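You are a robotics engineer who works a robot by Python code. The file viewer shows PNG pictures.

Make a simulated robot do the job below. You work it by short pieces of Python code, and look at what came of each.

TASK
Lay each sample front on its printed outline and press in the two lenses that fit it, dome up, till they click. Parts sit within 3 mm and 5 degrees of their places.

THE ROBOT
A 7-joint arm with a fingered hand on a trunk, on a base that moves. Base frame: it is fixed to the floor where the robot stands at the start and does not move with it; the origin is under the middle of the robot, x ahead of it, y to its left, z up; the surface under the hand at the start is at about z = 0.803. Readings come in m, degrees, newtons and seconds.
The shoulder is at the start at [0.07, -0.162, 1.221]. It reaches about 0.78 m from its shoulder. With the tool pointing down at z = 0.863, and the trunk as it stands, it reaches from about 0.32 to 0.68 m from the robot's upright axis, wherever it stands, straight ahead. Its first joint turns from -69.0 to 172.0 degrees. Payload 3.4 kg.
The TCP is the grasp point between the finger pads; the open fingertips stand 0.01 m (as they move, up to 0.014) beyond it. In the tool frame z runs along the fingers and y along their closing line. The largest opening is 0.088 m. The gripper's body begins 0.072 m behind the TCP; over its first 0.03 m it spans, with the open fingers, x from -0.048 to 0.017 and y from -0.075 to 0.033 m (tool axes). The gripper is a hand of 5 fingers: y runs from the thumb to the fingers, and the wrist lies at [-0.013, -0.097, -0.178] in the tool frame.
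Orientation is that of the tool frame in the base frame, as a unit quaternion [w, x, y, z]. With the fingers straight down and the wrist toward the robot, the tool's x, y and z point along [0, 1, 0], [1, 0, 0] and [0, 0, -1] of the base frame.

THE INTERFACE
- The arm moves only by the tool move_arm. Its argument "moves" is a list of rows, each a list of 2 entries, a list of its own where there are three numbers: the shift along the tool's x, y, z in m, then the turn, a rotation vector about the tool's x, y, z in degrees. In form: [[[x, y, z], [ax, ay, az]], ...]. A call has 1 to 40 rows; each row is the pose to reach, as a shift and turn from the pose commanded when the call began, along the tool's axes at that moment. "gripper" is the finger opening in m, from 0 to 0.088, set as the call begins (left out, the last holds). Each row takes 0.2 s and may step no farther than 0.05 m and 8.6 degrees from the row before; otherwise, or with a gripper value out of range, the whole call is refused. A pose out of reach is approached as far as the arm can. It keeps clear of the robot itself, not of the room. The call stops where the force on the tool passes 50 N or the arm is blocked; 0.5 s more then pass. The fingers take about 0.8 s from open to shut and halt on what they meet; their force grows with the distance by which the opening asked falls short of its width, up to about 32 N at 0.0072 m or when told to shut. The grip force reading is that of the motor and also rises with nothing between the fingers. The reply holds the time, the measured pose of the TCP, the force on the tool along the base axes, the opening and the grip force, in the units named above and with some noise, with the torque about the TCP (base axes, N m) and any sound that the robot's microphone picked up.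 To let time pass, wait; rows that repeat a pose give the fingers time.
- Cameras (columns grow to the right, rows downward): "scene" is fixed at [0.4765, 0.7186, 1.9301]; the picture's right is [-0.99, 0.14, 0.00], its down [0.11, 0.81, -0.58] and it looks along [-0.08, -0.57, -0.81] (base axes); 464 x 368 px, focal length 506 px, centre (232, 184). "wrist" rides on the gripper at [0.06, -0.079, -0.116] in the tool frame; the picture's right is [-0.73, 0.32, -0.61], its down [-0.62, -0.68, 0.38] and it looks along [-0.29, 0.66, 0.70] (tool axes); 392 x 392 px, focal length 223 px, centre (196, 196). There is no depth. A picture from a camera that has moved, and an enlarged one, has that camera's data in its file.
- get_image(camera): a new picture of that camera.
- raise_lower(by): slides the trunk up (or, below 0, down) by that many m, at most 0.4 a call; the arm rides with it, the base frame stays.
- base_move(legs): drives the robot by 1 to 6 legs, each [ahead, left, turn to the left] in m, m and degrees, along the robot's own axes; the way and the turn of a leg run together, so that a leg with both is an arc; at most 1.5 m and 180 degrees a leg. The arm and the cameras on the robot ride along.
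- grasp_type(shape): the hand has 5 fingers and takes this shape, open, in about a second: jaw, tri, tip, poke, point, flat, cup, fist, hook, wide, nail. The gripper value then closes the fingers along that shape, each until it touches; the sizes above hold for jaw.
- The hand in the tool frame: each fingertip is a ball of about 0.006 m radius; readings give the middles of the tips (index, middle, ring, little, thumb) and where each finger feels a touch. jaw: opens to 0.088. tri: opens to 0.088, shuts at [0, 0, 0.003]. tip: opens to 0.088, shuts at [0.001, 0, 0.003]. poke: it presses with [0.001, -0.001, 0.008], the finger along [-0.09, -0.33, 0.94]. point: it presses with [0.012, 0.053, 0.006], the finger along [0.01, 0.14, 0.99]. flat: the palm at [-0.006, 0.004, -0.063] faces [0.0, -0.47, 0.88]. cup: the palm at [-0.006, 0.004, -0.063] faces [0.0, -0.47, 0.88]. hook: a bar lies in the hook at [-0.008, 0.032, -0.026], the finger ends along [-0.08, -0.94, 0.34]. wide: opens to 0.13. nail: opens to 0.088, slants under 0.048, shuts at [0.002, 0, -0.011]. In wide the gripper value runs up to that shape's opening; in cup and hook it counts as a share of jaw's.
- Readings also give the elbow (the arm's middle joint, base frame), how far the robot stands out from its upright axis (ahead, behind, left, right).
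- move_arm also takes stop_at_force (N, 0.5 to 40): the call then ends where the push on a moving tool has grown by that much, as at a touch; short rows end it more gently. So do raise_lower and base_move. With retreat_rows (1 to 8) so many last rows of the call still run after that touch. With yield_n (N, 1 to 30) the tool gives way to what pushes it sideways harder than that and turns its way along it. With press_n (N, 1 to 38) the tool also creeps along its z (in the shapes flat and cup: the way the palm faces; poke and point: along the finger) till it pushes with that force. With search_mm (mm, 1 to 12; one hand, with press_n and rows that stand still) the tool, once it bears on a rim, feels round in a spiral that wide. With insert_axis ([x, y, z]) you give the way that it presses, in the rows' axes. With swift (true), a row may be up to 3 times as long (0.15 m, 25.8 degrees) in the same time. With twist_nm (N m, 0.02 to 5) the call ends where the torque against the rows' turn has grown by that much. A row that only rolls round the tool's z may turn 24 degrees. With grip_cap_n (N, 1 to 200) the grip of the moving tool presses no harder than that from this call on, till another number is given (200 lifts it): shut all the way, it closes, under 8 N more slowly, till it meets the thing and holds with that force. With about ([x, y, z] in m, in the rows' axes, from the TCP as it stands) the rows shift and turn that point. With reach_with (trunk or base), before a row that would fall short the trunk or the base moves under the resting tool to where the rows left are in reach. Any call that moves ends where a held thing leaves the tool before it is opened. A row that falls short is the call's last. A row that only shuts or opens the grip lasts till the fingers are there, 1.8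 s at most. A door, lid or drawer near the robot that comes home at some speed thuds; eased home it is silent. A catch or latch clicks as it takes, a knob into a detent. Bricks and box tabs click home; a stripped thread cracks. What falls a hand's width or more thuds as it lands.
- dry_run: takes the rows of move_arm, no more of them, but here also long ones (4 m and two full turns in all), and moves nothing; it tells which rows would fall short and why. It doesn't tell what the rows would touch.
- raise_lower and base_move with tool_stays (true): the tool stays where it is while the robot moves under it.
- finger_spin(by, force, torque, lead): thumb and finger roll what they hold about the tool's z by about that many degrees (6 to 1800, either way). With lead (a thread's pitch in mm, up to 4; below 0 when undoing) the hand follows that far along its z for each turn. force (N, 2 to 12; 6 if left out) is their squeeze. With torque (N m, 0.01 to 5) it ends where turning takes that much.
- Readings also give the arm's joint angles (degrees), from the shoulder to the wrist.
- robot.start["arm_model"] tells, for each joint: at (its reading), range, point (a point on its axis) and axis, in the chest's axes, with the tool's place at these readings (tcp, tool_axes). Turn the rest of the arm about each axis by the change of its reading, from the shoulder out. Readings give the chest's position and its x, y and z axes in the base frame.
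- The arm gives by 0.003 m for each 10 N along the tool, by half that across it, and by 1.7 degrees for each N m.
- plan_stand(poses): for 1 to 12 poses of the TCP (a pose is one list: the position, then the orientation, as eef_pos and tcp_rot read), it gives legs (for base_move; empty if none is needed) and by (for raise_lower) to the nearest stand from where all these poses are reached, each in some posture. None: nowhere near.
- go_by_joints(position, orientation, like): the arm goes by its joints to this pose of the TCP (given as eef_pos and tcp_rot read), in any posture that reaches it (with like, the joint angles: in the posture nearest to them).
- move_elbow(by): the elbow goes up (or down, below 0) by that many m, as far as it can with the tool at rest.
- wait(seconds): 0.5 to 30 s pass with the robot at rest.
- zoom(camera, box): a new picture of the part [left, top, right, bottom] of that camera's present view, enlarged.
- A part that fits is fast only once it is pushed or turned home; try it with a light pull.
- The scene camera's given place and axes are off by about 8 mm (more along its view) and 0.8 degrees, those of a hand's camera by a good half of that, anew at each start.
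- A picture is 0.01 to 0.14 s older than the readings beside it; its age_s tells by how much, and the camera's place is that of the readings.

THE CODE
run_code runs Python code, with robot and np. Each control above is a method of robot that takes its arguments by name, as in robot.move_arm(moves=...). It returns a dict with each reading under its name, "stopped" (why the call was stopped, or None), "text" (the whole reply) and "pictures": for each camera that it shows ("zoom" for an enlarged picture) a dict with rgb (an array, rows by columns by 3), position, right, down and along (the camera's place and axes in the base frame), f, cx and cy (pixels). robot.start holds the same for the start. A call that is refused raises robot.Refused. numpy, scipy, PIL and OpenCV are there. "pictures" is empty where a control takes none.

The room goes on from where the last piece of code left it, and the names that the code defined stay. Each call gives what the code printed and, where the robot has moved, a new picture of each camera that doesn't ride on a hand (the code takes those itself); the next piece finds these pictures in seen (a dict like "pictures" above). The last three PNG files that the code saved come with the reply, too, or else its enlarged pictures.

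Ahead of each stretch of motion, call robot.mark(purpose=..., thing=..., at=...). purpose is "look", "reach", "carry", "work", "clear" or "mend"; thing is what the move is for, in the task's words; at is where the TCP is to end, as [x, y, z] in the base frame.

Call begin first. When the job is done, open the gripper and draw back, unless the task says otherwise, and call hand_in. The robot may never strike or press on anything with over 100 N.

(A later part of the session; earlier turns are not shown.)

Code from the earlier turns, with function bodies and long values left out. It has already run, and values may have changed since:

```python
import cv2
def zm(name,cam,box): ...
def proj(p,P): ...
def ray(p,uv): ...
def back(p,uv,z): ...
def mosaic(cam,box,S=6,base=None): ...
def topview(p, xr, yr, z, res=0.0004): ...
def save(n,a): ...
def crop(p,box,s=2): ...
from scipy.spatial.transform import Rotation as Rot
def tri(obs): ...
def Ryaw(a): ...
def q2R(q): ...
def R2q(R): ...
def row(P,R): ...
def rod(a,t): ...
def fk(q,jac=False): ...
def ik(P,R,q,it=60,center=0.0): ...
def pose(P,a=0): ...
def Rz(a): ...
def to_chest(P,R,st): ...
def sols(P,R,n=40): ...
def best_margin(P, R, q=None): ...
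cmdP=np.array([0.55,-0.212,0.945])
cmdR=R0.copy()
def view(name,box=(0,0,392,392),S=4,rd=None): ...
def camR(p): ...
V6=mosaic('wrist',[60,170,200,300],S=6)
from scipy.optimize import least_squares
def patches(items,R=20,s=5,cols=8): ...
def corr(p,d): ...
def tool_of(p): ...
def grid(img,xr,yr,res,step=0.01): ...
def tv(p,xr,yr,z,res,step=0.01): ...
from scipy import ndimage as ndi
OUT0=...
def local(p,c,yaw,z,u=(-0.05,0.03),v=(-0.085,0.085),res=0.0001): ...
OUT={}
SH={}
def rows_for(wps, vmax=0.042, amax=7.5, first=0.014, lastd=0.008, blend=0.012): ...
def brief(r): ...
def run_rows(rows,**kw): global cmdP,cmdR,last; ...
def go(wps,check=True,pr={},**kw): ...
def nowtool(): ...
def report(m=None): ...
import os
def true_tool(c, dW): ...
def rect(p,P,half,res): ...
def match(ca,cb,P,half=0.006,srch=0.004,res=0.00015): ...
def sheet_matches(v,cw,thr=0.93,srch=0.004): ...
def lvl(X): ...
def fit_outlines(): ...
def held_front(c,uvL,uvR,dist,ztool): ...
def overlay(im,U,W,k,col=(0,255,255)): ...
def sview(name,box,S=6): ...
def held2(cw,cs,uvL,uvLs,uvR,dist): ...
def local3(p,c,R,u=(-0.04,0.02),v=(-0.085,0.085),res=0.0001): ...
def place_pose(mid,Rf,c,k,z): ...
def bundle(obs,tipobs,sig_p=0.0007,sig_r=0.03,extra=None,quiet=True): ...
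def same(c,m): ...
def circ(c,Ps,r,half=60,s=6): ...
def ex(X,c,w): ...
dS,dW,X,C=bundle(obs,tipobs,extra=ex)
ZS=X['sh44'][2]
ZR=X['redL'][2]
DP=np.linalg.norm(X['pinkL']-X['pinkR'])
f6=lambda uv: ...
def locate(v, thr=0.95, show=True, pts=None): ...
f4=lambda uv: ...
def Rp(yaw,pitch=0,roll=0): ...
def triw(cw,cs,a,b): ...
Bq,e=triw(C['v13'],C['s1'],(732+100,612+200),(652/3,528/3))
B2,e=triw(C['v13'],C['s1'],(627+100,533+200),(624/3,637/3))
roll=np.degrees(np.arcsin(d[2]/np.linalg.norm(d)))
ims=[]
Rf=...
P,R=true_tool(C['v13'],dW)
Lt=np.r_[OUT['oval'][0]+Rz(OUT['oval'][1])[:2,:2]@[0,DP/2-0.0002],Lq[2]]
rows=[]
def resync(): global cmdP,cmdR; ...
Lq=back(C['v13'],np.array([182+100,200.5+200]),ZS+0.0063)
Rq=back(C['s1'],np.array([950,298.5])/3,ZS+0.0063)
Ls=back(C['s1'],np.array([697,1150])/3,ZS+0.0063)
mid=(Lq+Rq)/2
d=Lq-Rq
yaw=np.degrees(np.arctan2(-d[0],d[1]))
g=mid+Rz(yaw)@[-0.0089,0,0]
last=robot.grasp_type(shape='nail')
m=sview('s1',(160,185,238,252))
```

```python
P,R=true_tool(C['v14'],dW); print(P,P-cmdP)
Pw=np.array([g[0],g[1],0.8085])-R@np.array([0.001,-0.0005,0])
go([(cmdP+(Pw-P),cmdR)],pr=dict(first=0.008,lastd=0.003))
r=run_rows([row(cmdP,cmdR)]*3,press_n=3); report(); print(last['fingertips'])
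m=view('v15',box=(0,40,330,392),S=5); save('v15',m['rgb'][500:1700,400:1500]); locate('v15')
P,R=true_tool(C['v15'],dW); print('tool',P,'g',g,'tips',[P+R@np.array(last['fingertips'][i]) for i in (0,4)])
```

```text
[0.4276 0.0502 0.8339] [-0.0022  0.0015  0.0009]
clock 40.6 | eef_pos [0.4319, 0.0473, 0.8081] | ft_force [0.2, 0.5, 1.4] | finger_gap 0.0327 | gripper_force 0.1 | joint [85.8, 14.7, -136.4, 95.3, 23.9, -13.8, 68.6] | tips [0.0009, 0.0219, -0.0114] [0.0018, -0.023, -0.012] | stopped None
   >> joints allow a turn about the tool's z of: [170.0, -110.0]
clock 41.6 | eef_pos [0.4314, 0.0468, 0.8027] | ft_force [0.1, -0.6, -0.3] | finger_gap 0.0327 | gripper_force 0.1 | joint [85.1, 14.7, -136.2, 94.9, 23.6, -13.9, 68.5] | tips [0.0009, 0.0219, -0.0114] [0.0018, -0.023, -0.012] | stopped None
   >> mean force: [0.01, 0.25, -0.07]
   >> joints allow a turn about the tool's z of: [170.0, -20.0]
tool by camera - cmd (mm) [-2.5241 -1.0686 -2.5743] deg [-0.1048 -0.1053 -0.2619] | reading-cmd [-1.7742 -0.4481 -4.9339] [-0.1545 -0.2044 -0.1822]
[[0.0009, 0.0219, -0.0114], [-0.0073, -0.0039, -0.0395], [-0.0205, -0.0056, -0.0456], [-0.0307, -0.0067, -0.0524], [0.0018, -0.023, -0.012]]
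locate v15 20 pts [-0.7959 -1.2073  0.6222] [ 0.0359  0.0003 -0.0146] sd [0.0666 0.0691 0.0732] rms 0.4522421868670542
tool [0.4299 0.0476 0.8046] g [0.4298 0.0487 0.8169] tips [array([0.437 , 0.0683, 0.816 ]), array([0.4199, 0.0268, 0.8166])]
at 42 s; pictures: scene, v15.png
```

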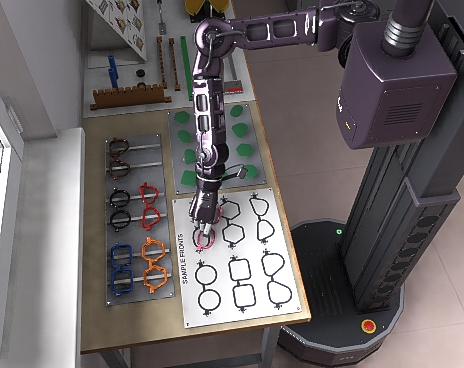

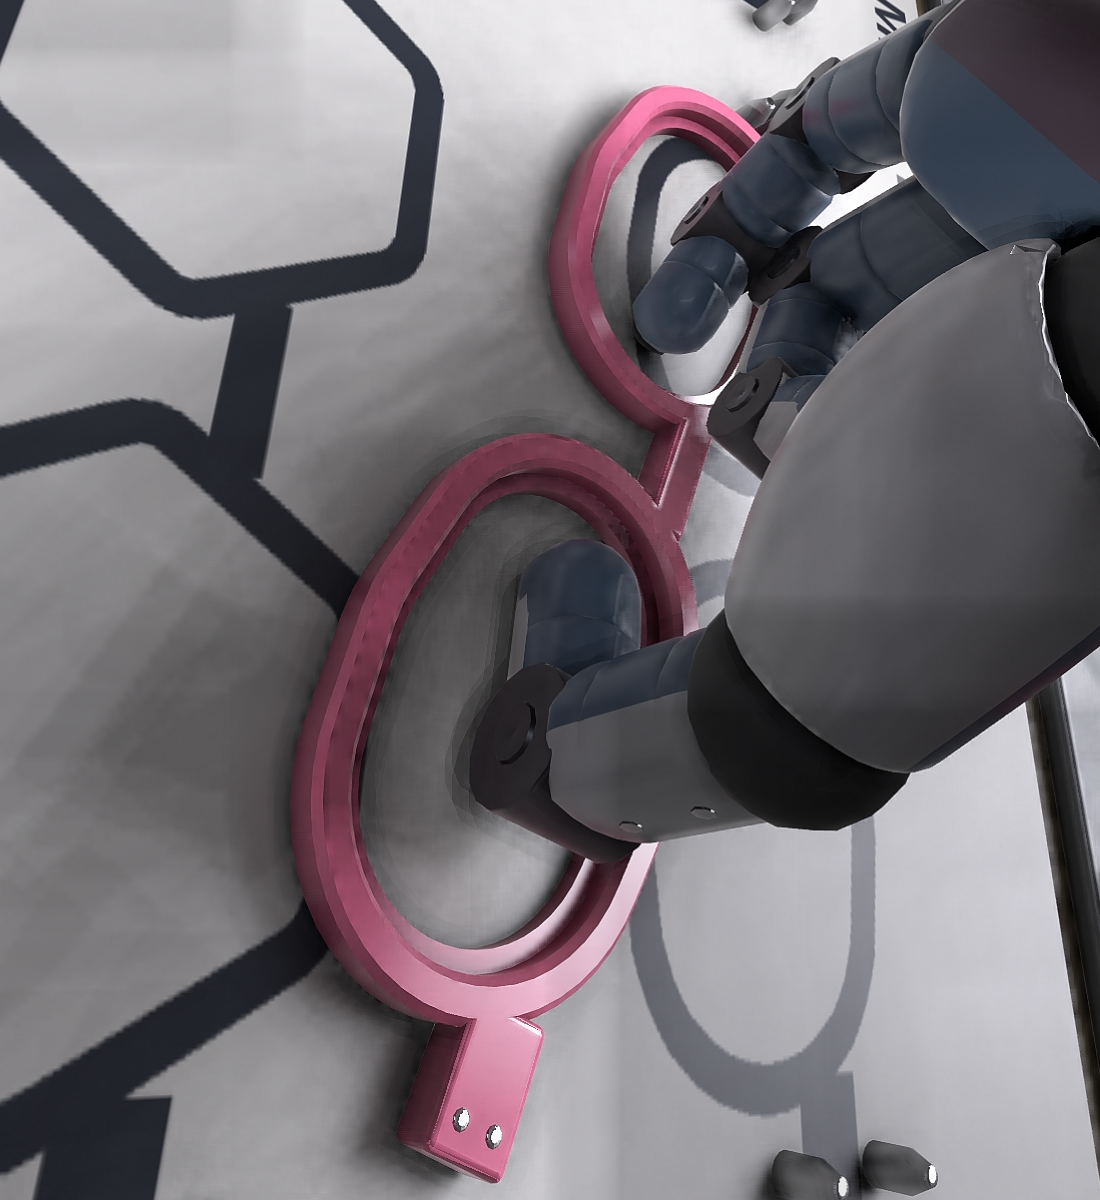

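```python
r=run_rows([row(cmdP,cmdR)]*4,press_n=3); report(); print(last['fingertips'])
m=view('v15',box=(0,40,330,392),S=5); save('v15',m['rgb'][500:1700,400:1500]); locate('v15')
P,R=true_tool(C['v15'],dW); print('tool',P,'g',g,'tips',[P+R@np.array(last['fingertips'][i]) for i in (0,4)])
```

```text
clock 42.6 | eef_pos [0.4308, 0.0465, 0.8034] | ft_force [-0.6, 0.0, 3.4] | finger_gap 0.033 | gripper_force 0.0 | joint [84.7, 14.8, -136.0, 94.6, 23.4, -13.8, 68.3] | tips [0.0009, 0.0219, -0.0114] [0.0018, -0.023, -0.012] | stopped None
   >> mean force: [0.02, 0.43, 1.29]
   >> touch: [[0.0039, 0.0194, -0.0055], -, -, -, -]
   >> joints allow a turn about the tool's z of: [170.0, -20.0]
tool by camera - cmd (mm) [-2.8792 -1.0782 -4.8562] deg [-0.0504 -0.1521 -0.2069] | reading-cmd [-2.3742 -0.7481 -4.2339] [-0.0209 -0.1127 -0.1822]
[[0.0009, 0.0219, -0.0114], [-0.0073, -0.0039, -0.0395], [-0.0205, -0.0056, -0.0456], [-0.0307, -0.0067, -0.0524], [0.0018, -0.023, -0.012]]
locate v15 19 pts [-0.1439 -1.4483  0.1977] [0.0284 0.0204 0.0162] sd [0.0802 0.0692 0.0797] rms 0.6185437895779599
tool [0.4298 0.0476 0.8032] g [0.4298 0.0487 0.8169] tips [array([0.4369, 0.0683, 0.8146]), array([0.4198, 0.0268, 0.8151])]
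at 43 s; pictures: scene, v15.png
```

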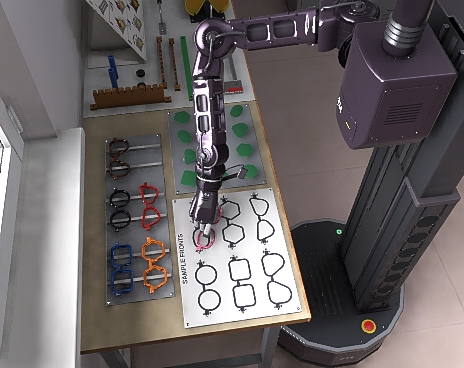

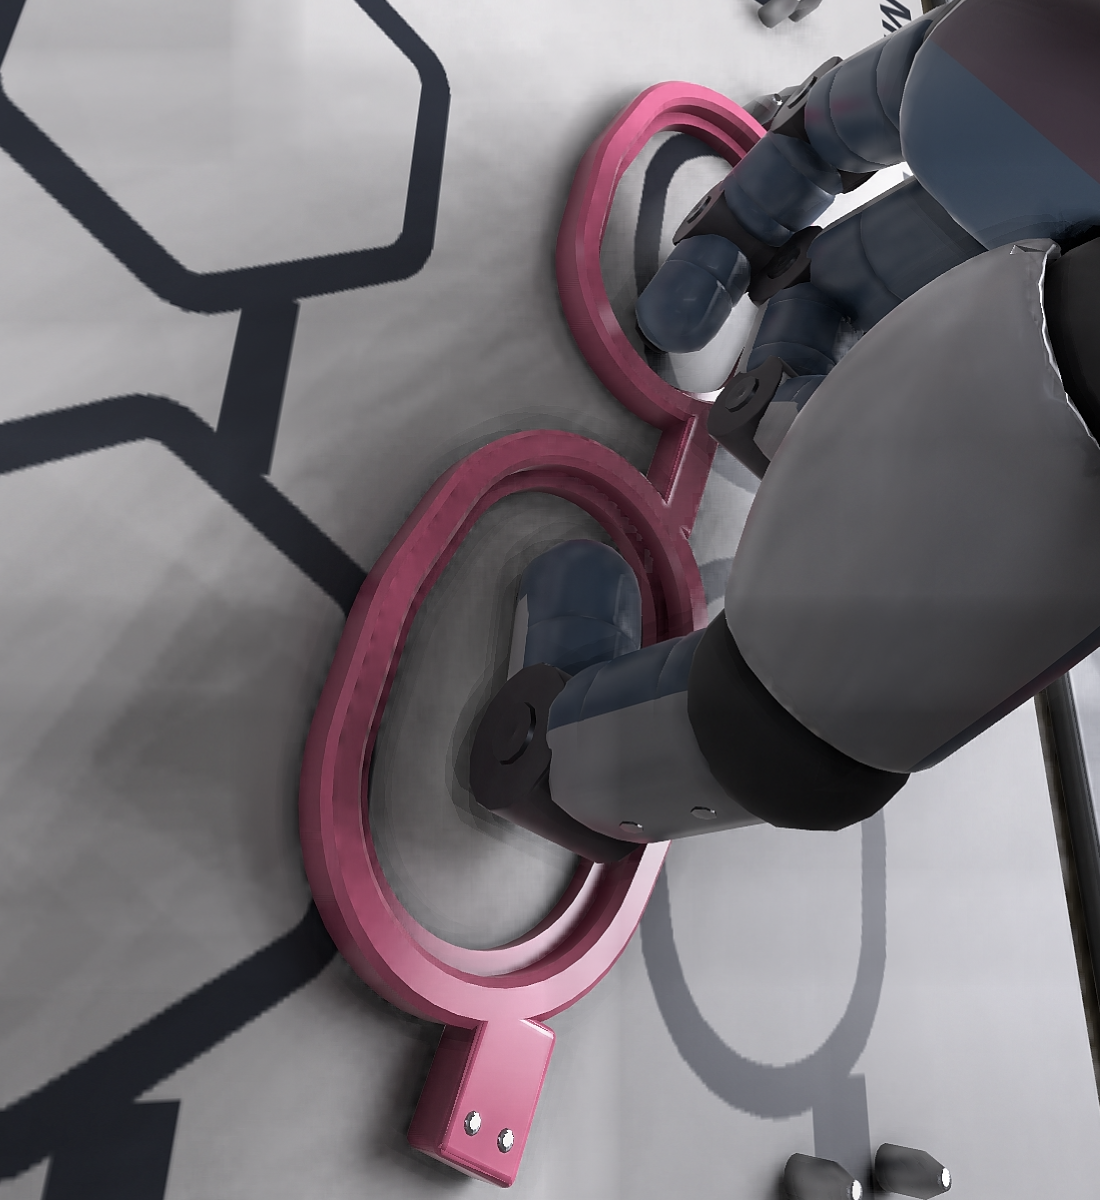

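```python
r=run_rows([row(cmdP,cmdR)]*2,press_n=3,gripper=0.0,grip_cap_n=5); report(); print(last['fingertips'])
m=view('v16',box=(0,40,330,392),S=5); save('v16',m['rgb'][500:1700,400:1500]); locate('v16')
P,R=true_tool(C['v16'],dW); print('tool',P,'tips',[P+R@np.array(last['fingertips'][i]) for i in (0,4)])
```

```text
clock 44.0 | eef_pos [0.4308, 0.0468, 0.8033] | ft_force [-0.8, -0.6, 3.5] | finger_gap 0.0187 | gripper_force 4.9 | joint [84.8, 14.6, -136.1, 94.5, 23.5, -13.8, 68.3] | tips [0.0027, 0.0095, -0.0103] [0.0017, -0.0205, -0.0124] | stopped None
   >> mean force: [0.6, 0.83, 3.23]
   >> touch: [[0.0033, 0.0082, -0.0055], -, -, -, [0.0012, -0.0181, -0.0061]]
   >> joints allow a turn about the tool's z of: [170.0, -20.0]
tool by camera - cmd (mm) [-2.9399 -0.7824 -4.892 ] deg [-0.128  -0.1075 -0.2394] | reading-cmd [-2.3742 -0.4481 -4.3339] [-0.1336 -0.0918 -0.1822]
[[0.0027, 0.0095, -0.0103], [-0.0073, -0.0039, -0.0395], [-0.0205, -0.0056, -0.0456], [-0.0307, -0.0067, -0.0524], [0.0017, -0.0205, -0.0124]]
locate v16 19 pts [-0.0836 -1.6905  0.3594] [0.0462 0.0283 0.0159] sd [0.0847 0.0732 0.0814] rms 0.6372773273924661
tool [0.4298 0.0482 0.8032] tips [array([0.4307, 0.0581, 0.8134]), array([0.4208, 0.0297, 0.8156])]
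at 44 s; pictures: scene, v16.png
```

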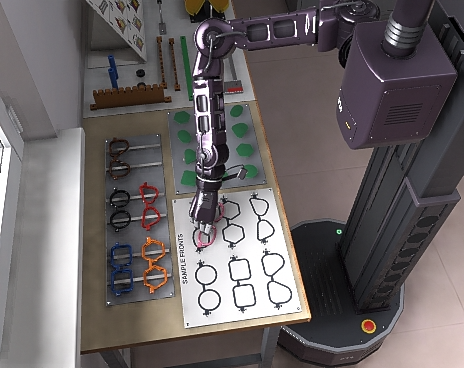

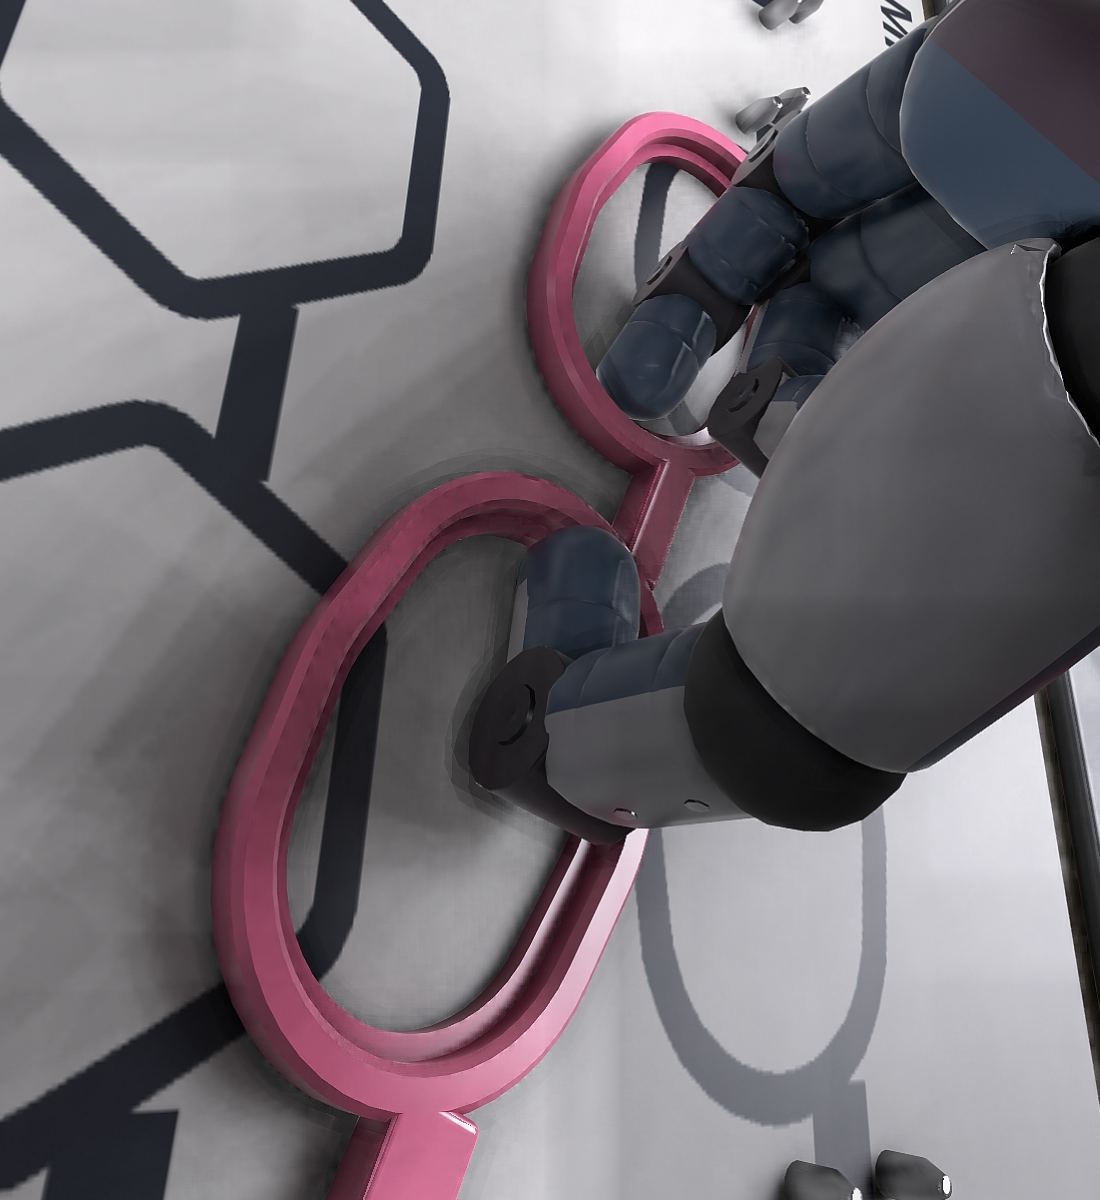

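```python
cmdP[2]=0.8026
go([(cmdP+[0,0,0.015],cmdR)],pr=dict(first=0.003,lastd=0.004)); report(); print(last['fingertips'])
m=view('v17',box=(0,40,330,392),S=5); save('v17',m['rgb'][400:1760,400:1500]); locate('v17')
m=sview('s1',(160,185,238,252)); save('c1',cv2.resize(m['rgb'],None,fx=3,fy=3,interpolation=cv2.INTER_CUBIC))
```

```text
clock 45.1 | eef_pos [0.4324, 0.0472, 0.8153] | ft_force [-0.2, -0.6, 0.1] | finger_gap 0.0168 | gripper_force 3.2 | joint [87.2, 14.9, -136.5, 96.8, 24.8, -14.3, 68.5] | tips [0.0025, 0.011, -0.0097] [0.0021, -0.0186, -0.0119] | stopped None
   >> touch: [[-0.0005, 0.0068, -0.0052], -, -, -, [0.0029, -0.0158, -0.0055]]
   >> joints allow a turn about the tool's z of: [170.0, -20.0]
tool by camera - cmd (mm) [-2.6478 -1.3597 -1.0253] deg [-0.1686 -0.1547 -0.2362] | reading-cmd [-0.7742 -0.0481 -2.3   ] [-0.1545 -0.2044 -0.1822]
[[0.0025, 0.011, -0.0097], [-0.0066, -0.0032, -0.0457], [-0.0206, -0.0054, -0.0522], [-0.0311, -0.0064, -0.0578], [0.0021, -0.0186, -0.0119]]
locate v17 22 pts [-0.3754 -1.6356  0.8061] [0.0219 0.0119 0.0413] sd [0.0747 0.0756 0.0776] rms 0.42494160620017757
at 45 s; pictures: scene, v17.png, c1.png
```

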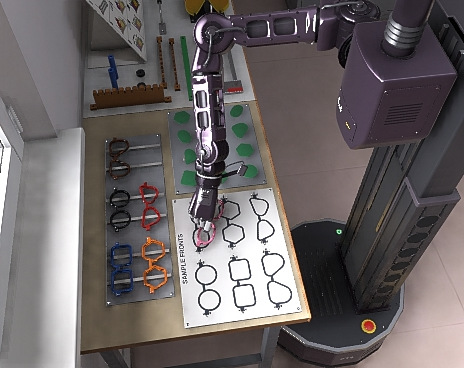

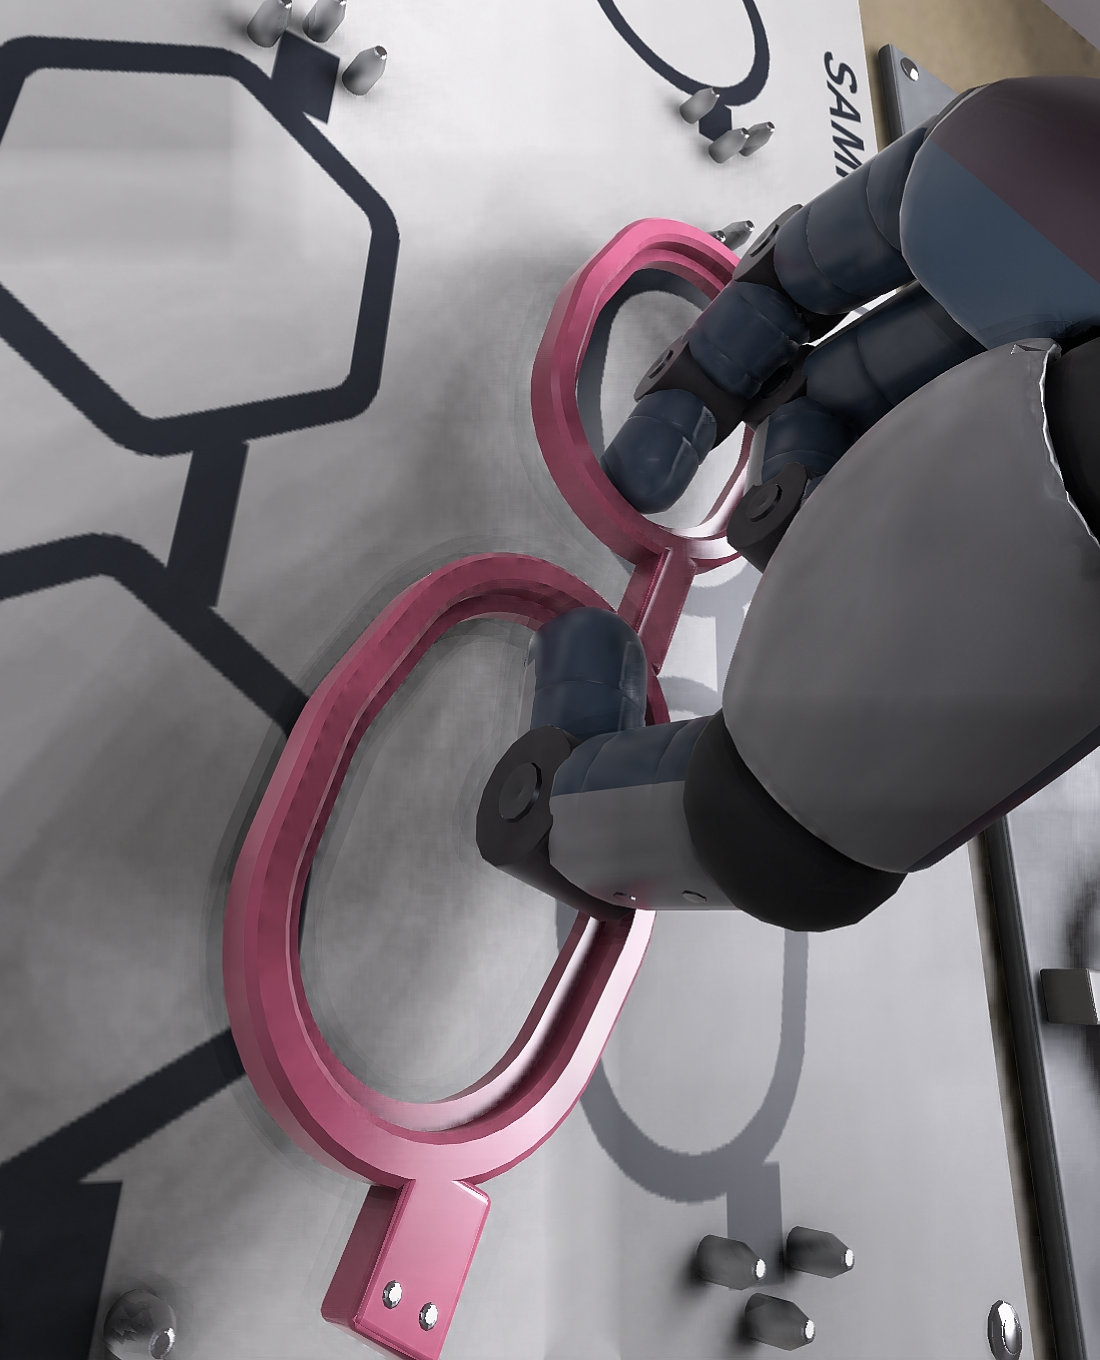

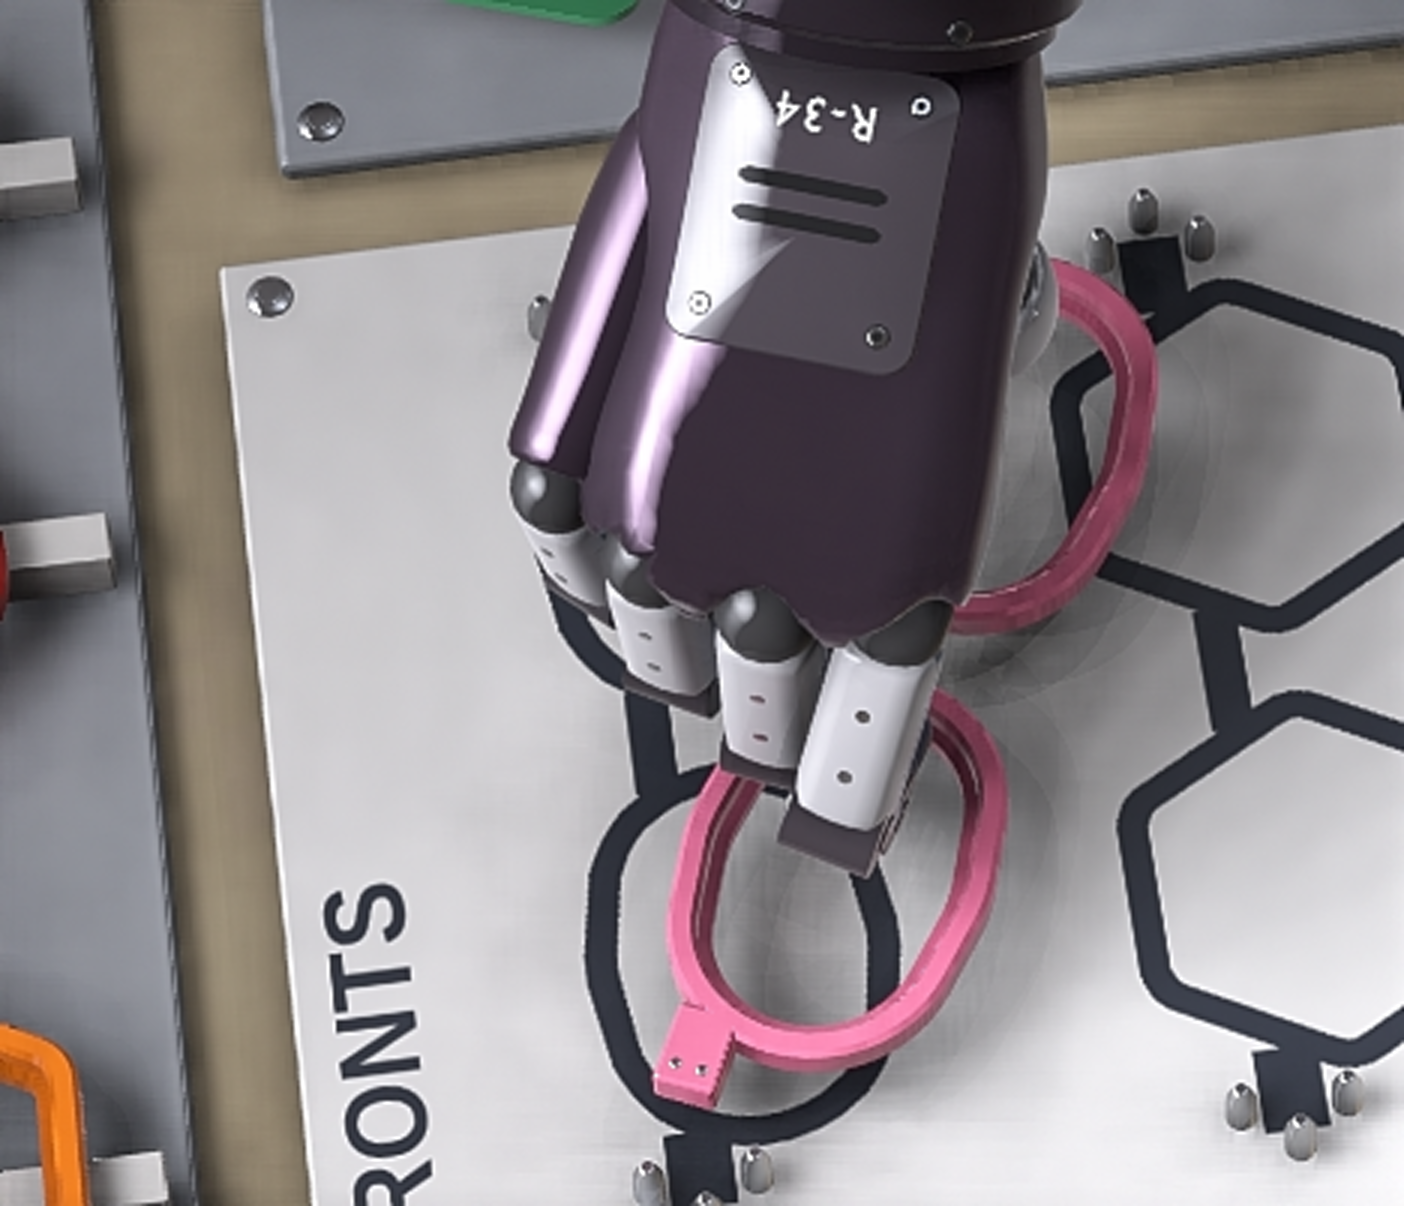

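```python
def mask_contour(mk,U,W,step=10,sm=8):
    ct=max(cv2.findContours(mk.astype(np.uint8),cv2.RETR_EXTERNAL,cv2.CHAIN_APPROX_NONE)[0],key=len)[:,0]
    p=np.stack([U[ct[:,1],0],W[0,ct[:,0]]],1); p=ndi.gaussian_filter1d(p,sm,axis=0,mode='wrap')
    t=np.roll(p,-6,0)-np.roll(p,6,0); n=np.stack([t[:,1],-t[:,0]],1); n/=np.linalg.norm(n,axis=1)[:,None]
    if ((p-p.mean(0))*n).sum()<0: n=-n
    return p[::step],n[::step]
def front_model(k):
    s=SH[k]; Pm=[];Nm=[];Pr=[]
    for h in s['H']:
        p,n=mask_contour(h,s['U'],s['W'])
        # outer wall lies 4 mm outside the printed hole
        po=p+n*0.0038; ok=~((abs(po[:,0])<0.0065)&((abs(po[:,1])<0.013)|(abs(po[:,1])>0.055)))
        Pm+=[po[ok],p]; Nm+=[n[ok],-n]
        Pr+=[np.tile([[0,-0.006],[0,-0.001],[-0.0008,0],[0,-0.003]],(ok.sum(),1,1)),np.tile([[-0.0011,0],[0,-0.0013],[0.0012,-0.0042],[0.0012,-0.006]],(len(p),1,1))]
    return np.vstack(Pm),np.vstack(Nm),np.vstack(Pr)
FM={k:front_model(k) for k in OUT0}
def score(rgb,col):
    f=rgb.astype(np.float32); r,g,b=f[...,0],f[...,1],f[...,2]; m=f.mean(2)+25
    s={'oval':(r-g)/m,'cat':(r-g)/m,'hex':(r-b)/m,'avi':(r-b)/m,'square':(b-r)/m,'round':np.clip((60-f.max(2))/50,0,0.6),'lens':(g-(r+b)/2)/m}[col]
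    return cv2.GaussianBlur(np.clip(s,-0.05,0.3 if col!='round' else 0.6),(0,0),0.8)
def pose_of(x,p0,Rf0): return p0+x[:3],Rot.from_rotvec(x[3:]).as_matrix()@Rf0
def sil_pts(model,c,p,Rm):
    Pm,Nm,Pr=model
    L=np.concatenate([Pm[:,None,:]+Pr[...,:1]*Nm[:,None,:],Pr[...,1:]],-1); Wd=L@Rm.T+p
    uv=proj(c,Wd); base=np.c_[Pm,np.zeros(len(Pm))]@Rm.T+p
    tw=np.c_[-Nm[:,1],Nm[:,0],np.zeros(len(Nm))]@Rm.T; nw=np.c_[Nm,np.zeros(len(Nm))]@Rm.T
    t2=proj(c,base+tw*1e-3)-proj(c,base); n2=np.stack([t2[:,1],-t2[:,0]],1); n2/=np.linalg.norm(n2,axis=1)[:,None]
    sg=np.sign(((proj(c,base+nw*1e-3)-proj(c,base))*n2).sum(1)); n2*=sg[:,None]
    j=(uv*n2[:,None,:]).sum(-1).argmax(1); i=np.arange(len(j))
    sc=c['f']*1e-3/((base-c['position'])@c['along'])
    return L[i,j],uv[i,j],n2,sc
def fit_sil(model,cams,col,p0,Rf0,sp=(0.01,0.01,0.01),sr=(20,20,20),rngs=(3,2,1.2,0.8,0.6,0.5),pts=[],thr=0.08,draw=None,verbose=True):
    S=[score(c['rgb'],col) for c in cams]; x=np.zeros(6); sp=np.array(sp); sr=np.radians(sr)
    for rg in rngs:
        p,Rm=pose_of(x,p0,Rf0); data=[]
        for c,s in zip(cams,S):
            L,uv,n2,sc=sil_pts(model,c,p,Rm); t=np.linspace(-1,1,81); 
            ext=rg*sc+3
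            q=uv[:,None,:]+n2[:,None,:]*(t[None,:]*ext[:,None])[...,None]
            smp=lambda q:cv2.remap(s,(q[...,0]-0.5).astype(np.float32),(q[...,1]-0.5).astype(np.float32),cv2.INTER_LINEAR,borderValue=np.nan)
            d=smp(q-n2[:,None,:]*1.5)-smp(q+n2[:,None,:]*1.5); d=np.nan_to_num(d,nan=-1)
            j=(d*(1-0.25*t**2)).argmax(1); i=np.arange(len(j)); ok=(d[i,j]>thr)&(j>3)&(j<77)
            w=np.clip(d,0,None)*(abs(np.arange(81)[None]-j[:,None])*ext[:,None]/40<2.0); tt=(w**2*t).sum(1)/np.maximum((w**2).sum(1),1e-9)
            e=uv+n2*(tt*ext)[:,None]; data.append((c,L[ok],e[ok],n2[ok],sc[ok]))
        sig=max(0.1,rg*0.15)
        def f(x):
            p,Rm=pose_of(x,p0,Rf0); r=[((proj(c,L@Rm.T+p)-e)*n2).sum(1)/sc/sig for c,L,e,n2,sc in data]
            return np.concatenate(r)
        def g(x):
            p,Rm=pose_of(x,p0,Rf0); r=f(x); r=np.sign(r)*np.sqrt(np.log1p(r**2))*0.35
            return np.r_[r,x[:3]/sp,x[3:]/sr,np.ravel([(proj(c,Rm@np.array(L)+p)-uv)/1.0 for c,L,uv in pts])]
        so=least_squares(g,x,x_scale=[1e-3]*3+[0.02]*3); x=so.x
    p,Rm=pose_of(x,p0,Rf0); r=f(x)*sig; eul=Rot.from_matrix(Rm).as_euler('ZXY',degrees=True)
    if verbose: print('fit',p,'yaw,roll,pitch',np.round(eul,2),'n',[len(d[1]) for d in data],'in',int((abs(r)<0.2).sum()),'med %.2f'%np.median(abs(r)),'sd',np.round(np.sqrt(np.diag(np.linalg.inv(so.jac.T@so.jac)))*[1e3,1e3,1e3,57,57,57],2))
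    if draw:
        ims=[]
        for c in cams:
            L,uv,n2,sc=sil_pts(model,c,p,Rm); H_,W_=c['rgb'].shape[:2]
            lo=np.clip(uv.min(0)-40,0,None).astype(int); hi=np.minimum(uv.max(0)+40,[W_,H_]).astype(int)
            k=min(draw/(hi[1]-lo[1]),1.3*draw/(hi[0]-lo[0])); a=cv2.resize(c['rgb'][lo[1]:hi[1],lo[0]:hi[0]],None,fx=k,fy=k,interpolation=cv2.INTER_CUBIC)
            for u in (uv-lo)*k-0.5: cv2.circle(a,(int(u[0]*8),int(u[1]*8)),9,(255,255,0),-1,cv2.LINE_AA,3)
            ims.append(np.pad(a,((0,draw+2-a.shape[0]),(0,4),(0,0))))
        save('fit',np.hstack(ims))
    return p,Rm
# rivet plane is 0.3 mm over the top face
p0=np.array([0.4355,0.0405,0.8290]); 
pF,RF=fit_sil(FM['oval'],[C['v17'],C['s1']],'oval',p0,Rz(-23),pts=[(C['v17'],[0,-DP/2,0.0003],np.array([410.5+400,1305+400])),(C['s1'],[0,DP/2,0.0003],np.array([688.5,1066.5])/3)],draw=900)
```

```text
fit [0.4338 0.0397 0.8293] yaw,roll,pitch [-25.09  -2.78   1.59] n [242, 322] in 201 med 0.43 sd [0.05 0.04 0.11 0.14 0.27 0.06]
at 45 s; pictures: fit.png
```

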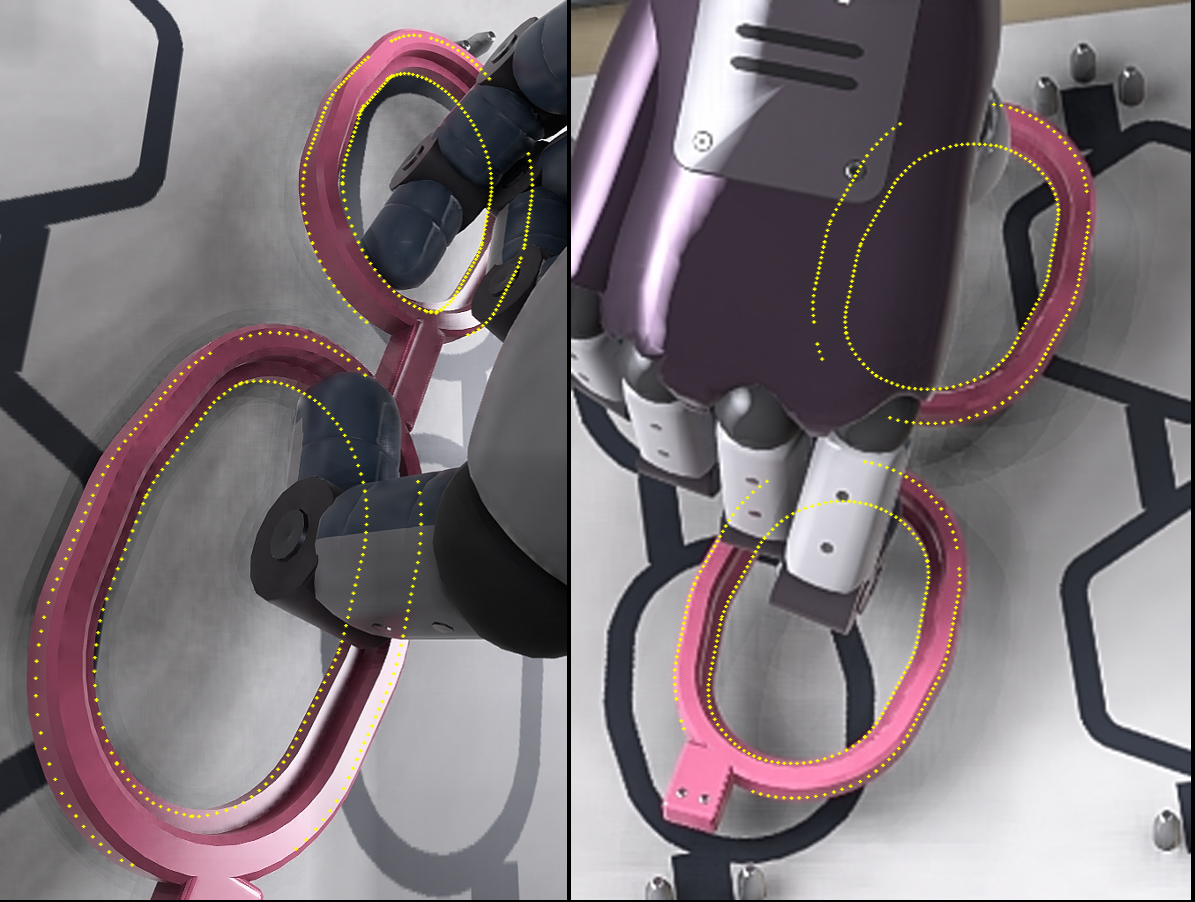

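```python
def front_model(k,oo=0.0044,led=0.0012,lz=-0.0042,ch=0.0008):
    s=SH[k]; Pm=[];Nm=[];Pr=[]
    for h in s['H']:
        p,n=mask_contour(h,s['U'],s['W'])
        po=p+n*oo; ok=~((abs(po[:,0])<0.0065)&((abs(po[:,1])<0.013)|(abs(po[:,1])>0.055)))
        Pm+=[po[ok],p]; Nm+=[n[ok],-n]
        Pr+=[np.tile([[0,-0.006],[0,-0.001],[-ch,0],[0,-0.003]],(ok.sum(),1,1)),np.tile([[-0.0011,0],[0,-0.0013],[led,lz],[led,-0.006]],(len(p),1,1))]
    return np.vstack(Pm),np.vstack(Nm),np.vstack(Pr)
for oo in (0.0039,0.0042,0.0045):
    for led in (0.0006,0.001,0.0014):
        print(oo,led,end=' ')
        fit_sil(front_model('oval',oo,led),[C['v11']],'oval',np.array([0.4434,0.0424,ZS+0.006]),Rz(-18.48),sp=(0.003,0.003,0.00005),sr=(0.05,0.05,3),rngs=(1.2,0.8,0.6))
```

```text
0.0039 0.0006 fit [0.444  0.043  0.8166] yaw,roll,pitch [-18.38   0.     0.  ] n [218] in 138 med 0.13 sd [0.04 0.07 0.05 0.05 0.05 0.07]
0.0039 0.001 fit [0.4438 0.0426 0.8166] yaw,roll,pitch [-18.52   0.     0.  ] n [236] in 151 med 0.11 sd [0.04 0.08 0.05 0.05 0.05 0.06]
0.0039 0.0014 fit [0.4434 0.0422 0.8166] yaw,roll,pitch [-18.58   0.01  -0.  ] n [328] in 147 med 0.25 sd [0.04 0.07 0.05 0.05 0.05 0.06]
0.0042 0.0006 fit [0.4438 0.0429 0.8166] yaw,roll,pitch [-18.19  -0.     0.  ] n [259] in 117 med 0.25 sd [0.05 0.08 0.05 0.05 0.05 0.07]
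0.0042 0.001 fit [0.4437 0.0428 0.8166] yaw,roll,pitch [-18.28  -0.     0.01] n [285] in 127 med 0.24 sd [0.05 0.06 0.05 0.05 0.05 0.07]
0.0042 0.0014 fit [0.4434 0.0423 0.8166] yaw,roll,pitch [-18.53   0.01   0.01] n [409] in 177 med 0.31 sd [0.04 0.07 0.05 0.05 0.05 0.06]
0.0045 0.0006 fit [0.443  0.0421 0.8166] yaw,roll,pitch [-18.48  -0.     0.01] n [283] in 181 med 0.11 sd [0.04 0.06 0.05 0.05 0.05 0.06]
0.0045 0.001 fit [0.443  0.0422 0.8166] yaw,roll,pitch [-18.47  -0.     0.01] n [400] in 181 med 0.40 sd [0.04 0.06 0.05 0.05 0.05 0.06]
0.0045 0.0014 fit [0.443  0.0422 0.8166] yaw,roll,pitch [-18.46   0.     0.01] n [413] in 201 med 0.23 sd [0.04 0.05 0.05 0.05 0.05 0.06]
at 45 s; pictures: none, as the robot has not moved
```

```python
def resid(model,c,col,p,Rm,rg=2.0):
    s=score(c['rgb'],col); L,uv,n2,sc=sil_pts(model,c,p,Rm); t=np.linspace(-1,1,161); ext=rg*sc
    q=uv[:,None,:]+n2[:,None,:]*(t[None,:]*ext[:,None])[...,None]
    smp=lambda q:cv2.remap(s,(q[...,0]-0.5).astype(np.float32),(q[...,1]-0.5).astype(np.float32),cv2.INTER_LINEAR,borderValue=np.nan)
    d=np.nan_to_num(smp(q-n2[:,None,:]*1.5)-smp(q+n2[:,None,:]*1.5),nan=-1); j=d.argmax(1)
    return L,t[j]*rg,d.max(1)
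mod=front_model('oval',0.0039,0.001); isout=mod[2][:,0,1]<-0.005
for c,p,Rm in [(C['v11'],np.array([0.4434,0.0424,ZS+0.006]),Rz(-18.48)),(same(C['v1'],V6),np.r_[(X['pinkL']+X['pinkR'])[:2]/2,ZR-0.0003],Rz(0.22))]:
    L,r,d=resid(mod,c,'oval',p,Rm); ang=np.degrees(np.arctan2(mod[1][:,1],mod[1][:,0]))
    for nm,mk in (('outer',isout),('hole',~isout)):
        print(nm,[(a,round(float(np.median(r[m_])),2),round(float(np.median(L[m_,2])*1e3),1)) for a in range(-180,180,45) for m_ in [mk&(abs((ang-a+180)%360-180)<22)&(d>0.08)&(L[:,1]>0)] if m_.sum()>3])
```

```text
outer [(-180, 1.0, -6.0), (-135, 1.0, -6.0), (-90, 0.84, -1.0), (-45, 0.5, -1.0), (0, 0.27, -1.0), (45, 0.36, -1.0), (90, 0.8, -1.0), (135, 0.78, -6.0)]
hole [(-180, 1.03, -6.0), (-135, 0.99, -6.0), (-90, 0.78, -6.0), (-45, 0.66, -4.2), (0, 0.4, -1.3), (45, 0.41, -4.2), (90, 0.6, -6.0), (135, 0.89, -6.0)]
outer [(-180, 1.05, -6.0), (-135, 0.98, -6.0), (-90, 1.08, -1.0), (-45, 0.49, -1.0), (0, 0.35, -1.0), (45, 0.36, -1.0), (90, 0.75, -3.5), (135, 0.84, -6.0)]
hole [(-180, 1.18, -6.0), (-135, 1.09, -6.0), (-90, 1.0, -6.0), (-45, 0.78, -4.2), (0, 0.4, -1.3), (45, 0.48, -4.2), (90, 0.54, -6.0), (135, 1.03, -6.0)]
at 45 s; pictures: none, as the robot has not moved
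```

```python
def front_model(k,oo=0.0047):
    s=SH[k]; Pm=[];Nm=[];Pr=[]
    for h in s['H']:
        p,n=mask_contour(h,s['U'],s['W'])
        po=p+n*oo; ok=~((abs(po[:,0])<0.0065)&((abs(po[:,1])<0.013)|(abs(po[:,1])>0.055)))
        Pm+=[po[ok],p]; Nm+=[n[ok],-n]
        Pr+=[np.tile([[0,-0.0063],[0,-0.0017],[-0.001,0],[0,-0.003]],(ok.sum(),1,1)),np.tile([[-0.0011,0],[0.0005,-0.0015],[0.0018,-0.0044],[0.0019,-0.0063]],(len(p),1,1))]
    return np.vstack(Pm),np.vstack(Nm),np.vstack(Pr)
FM={k:front_model(k) for k in OUT0}
fit_sil(FM['oval'],[C['v11']],'oval',np.array([0.4434,0.0424,ZS+0.006]),Rz(-18.48))
pF,RF=fit_sil(FM['oval'],[C['v17'],C['s1']],'oval',p0,Rz(-24),pts=[(C['v17'],[0,-DP/2,0.0003],np.array([410.5+400,1305+400])),(C['s1'],[0,DP/2,0.0003],np.array([688.5,1066.5])/3)],draw=900)
P,R=true_tool(C['v17'],dW); print(R.T@(pF-P))
```

```text
fit [0.443  0.0424 0.8171] yaw,roll,pitch [-18.61  -0.18   0.14] n [414] in 327 med 0.10 sd [0.06 0.07 0.14 0.18 0.22 0.08]
fit [0.4331 0.04   0.8307] yaw,roll,pitch [-25.14  -2.71  -0.84] n [358, 325] in 470 med 0.12 sd [0.03 0.03 0.07 0.1  0.19 0.04]
[-0.0057 -0.0061 -0.0143]
at 45 s; pictures: fit.png
```

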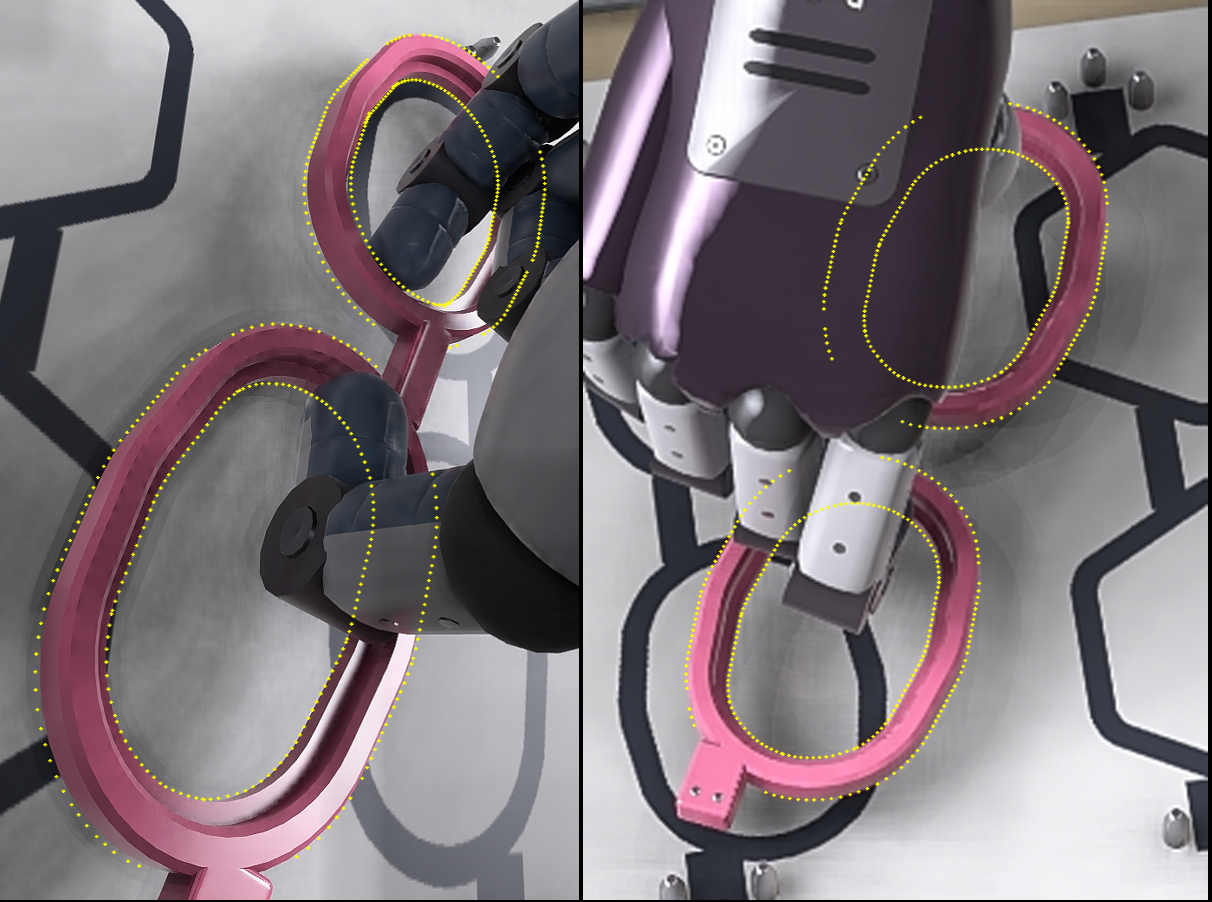

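```python
robot.mark(purpose='carry',thing='pink sample front',at=[0.456,0.048,0.803])
P1,R1=place_pose(pF,RF,C['v17'],'oval',0.8283)
go([(P1,R1)],pr=dict(first=0.014,lastd=0.01)); report()
def look_front(k,p0,R0_,sbox=None,draw=700,**kw):
    view('w',box=(0,40,330,392),S=4); os.remove('w.png'); locate('w')
    uv=proj(corr(robot.start['pictures']['scene'],dS),p0); sview('s1',(int(uv[0]-39),int(uv[1]-38),int(uv[0]+39),int(uv[1]+38)))
    return fit_sil(FM[k],[C['w'],C['s1']],k,p0,R0_,draw=draw,**kw)
pF,RF=look_front('oval',np.r_[OUT['oval'][0],0.8283],Rz(0.2)); print(OUT['oval'])
```

```text
clock 46.9 | eef_pos [0.4582, 0.0489, 0.816] | ft_force [0.2, 0.6, -0.1] | finger_gap 0.0153 | gripper_force 3.5 | joint [88.6, 6.4, -146.1, 75.6, 14.3, 21.2, 67.2] | tips [0.0026, 0.0104, -0.0098] [0.0005, -0.0186, -0.011] | stopped None
   >> touch: [[0.0015, 0.0066, -0.0043], -, -, -, [0.0031, -0.0153, -0.0049]]
   >> joints allow a turn about the tool's z of: [190.0, -60.0]
tool by camera - cmd (mm) [-1.7336 -1.4333  0.5406] deg [-0.1267 -0.013  -0.0266] | reading-cmd [-2.0137 -0.3114  0.4486] [-0.1016 -0.0646  0.0425]
locate w 24 pts [-0.5716 -2.0384  2.3061] [0.0618 0.0321 0.0202] sd [0.1041 0.0733 0.0984] rms 0.3347564815268797
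fit [0.4636 0.0442 0.8284] yaw,roll,pitch [1.17 3.03 0.53] n [370, 235] in 432 med 0.11 sd [0.03 0.05 0.07 0.08 0.24 0.04]
(array([0.4634, 0.0433]), np.float64(0.21488099686483472))
at 47 s; pictures: scene, fit.png
```

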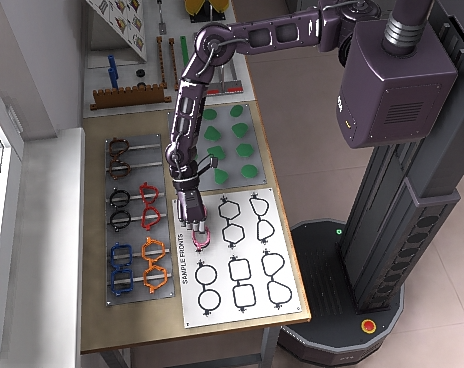

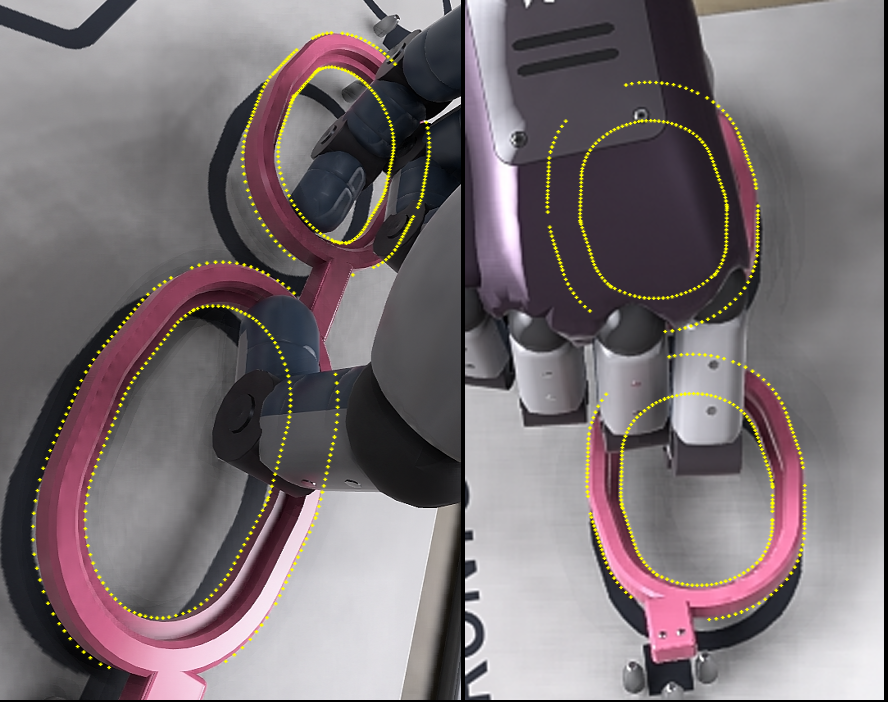

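```python
P1,R1=place_pose(pF,RF,C['w'],'oval',0.8265); P2,R2=place_pose(pF,RF,C['w'],'oval',0.8190)
run_rows([row(P1,R1),row(P1*0.55+P2*0.45,R1),row(P1*0.15+P2*0.85,R1),row(P2,R1)]); report()
pF,RF=look_front('oval',np.r_[OUT['oval'][0],0.8193],Rz(0.2))
```

```text
clock 48.6 | eef_pos [0.4585, 0.0468, 0.8066] | ft_force [-0.1, 2.3, 0.0] | finger_gap 0.0152 | gripper_force 3.4 | joint [88.7, 6.3, -144.6, 76.6, 2.2, 18.3, 79.5] | tips [0.0026, 0.0104, -0.0098] [0.0005, -0.0186, -0.011] | stopped None
   >> touch: [[0.0007, 0.0067, -0.0046], -, -, -, [0.0019, -0.0152, -0.0057]]
   >> joints allow a turn about the tool's z of: [180.0, -60.0]
tool by camera - cmd (mm) [-1.5326 -1.8075  1.2726] deg [-0.254   0.0574  0.0189] | reading-cmd [-1.7673 -0.9228  0.8777] [-0.3919  0.0563  0.1057]
locate w 21 pts [-0.286  -2.4476  1.4349] [0.0069 0.0152 0.032 ] sd [0.0865 0.0658 0.0896] rms 0.38799283610140184
fit [0.4635 0.0425 0.8203] yaw,roll,pitch [ 0.33 -1.01  0.1 ] n [369, 234] in 458 med 0.11 sd [0.03 0.04 0.07 0.08 0.23 0.04]
at 49 s; pictures: scene, fit.png
```

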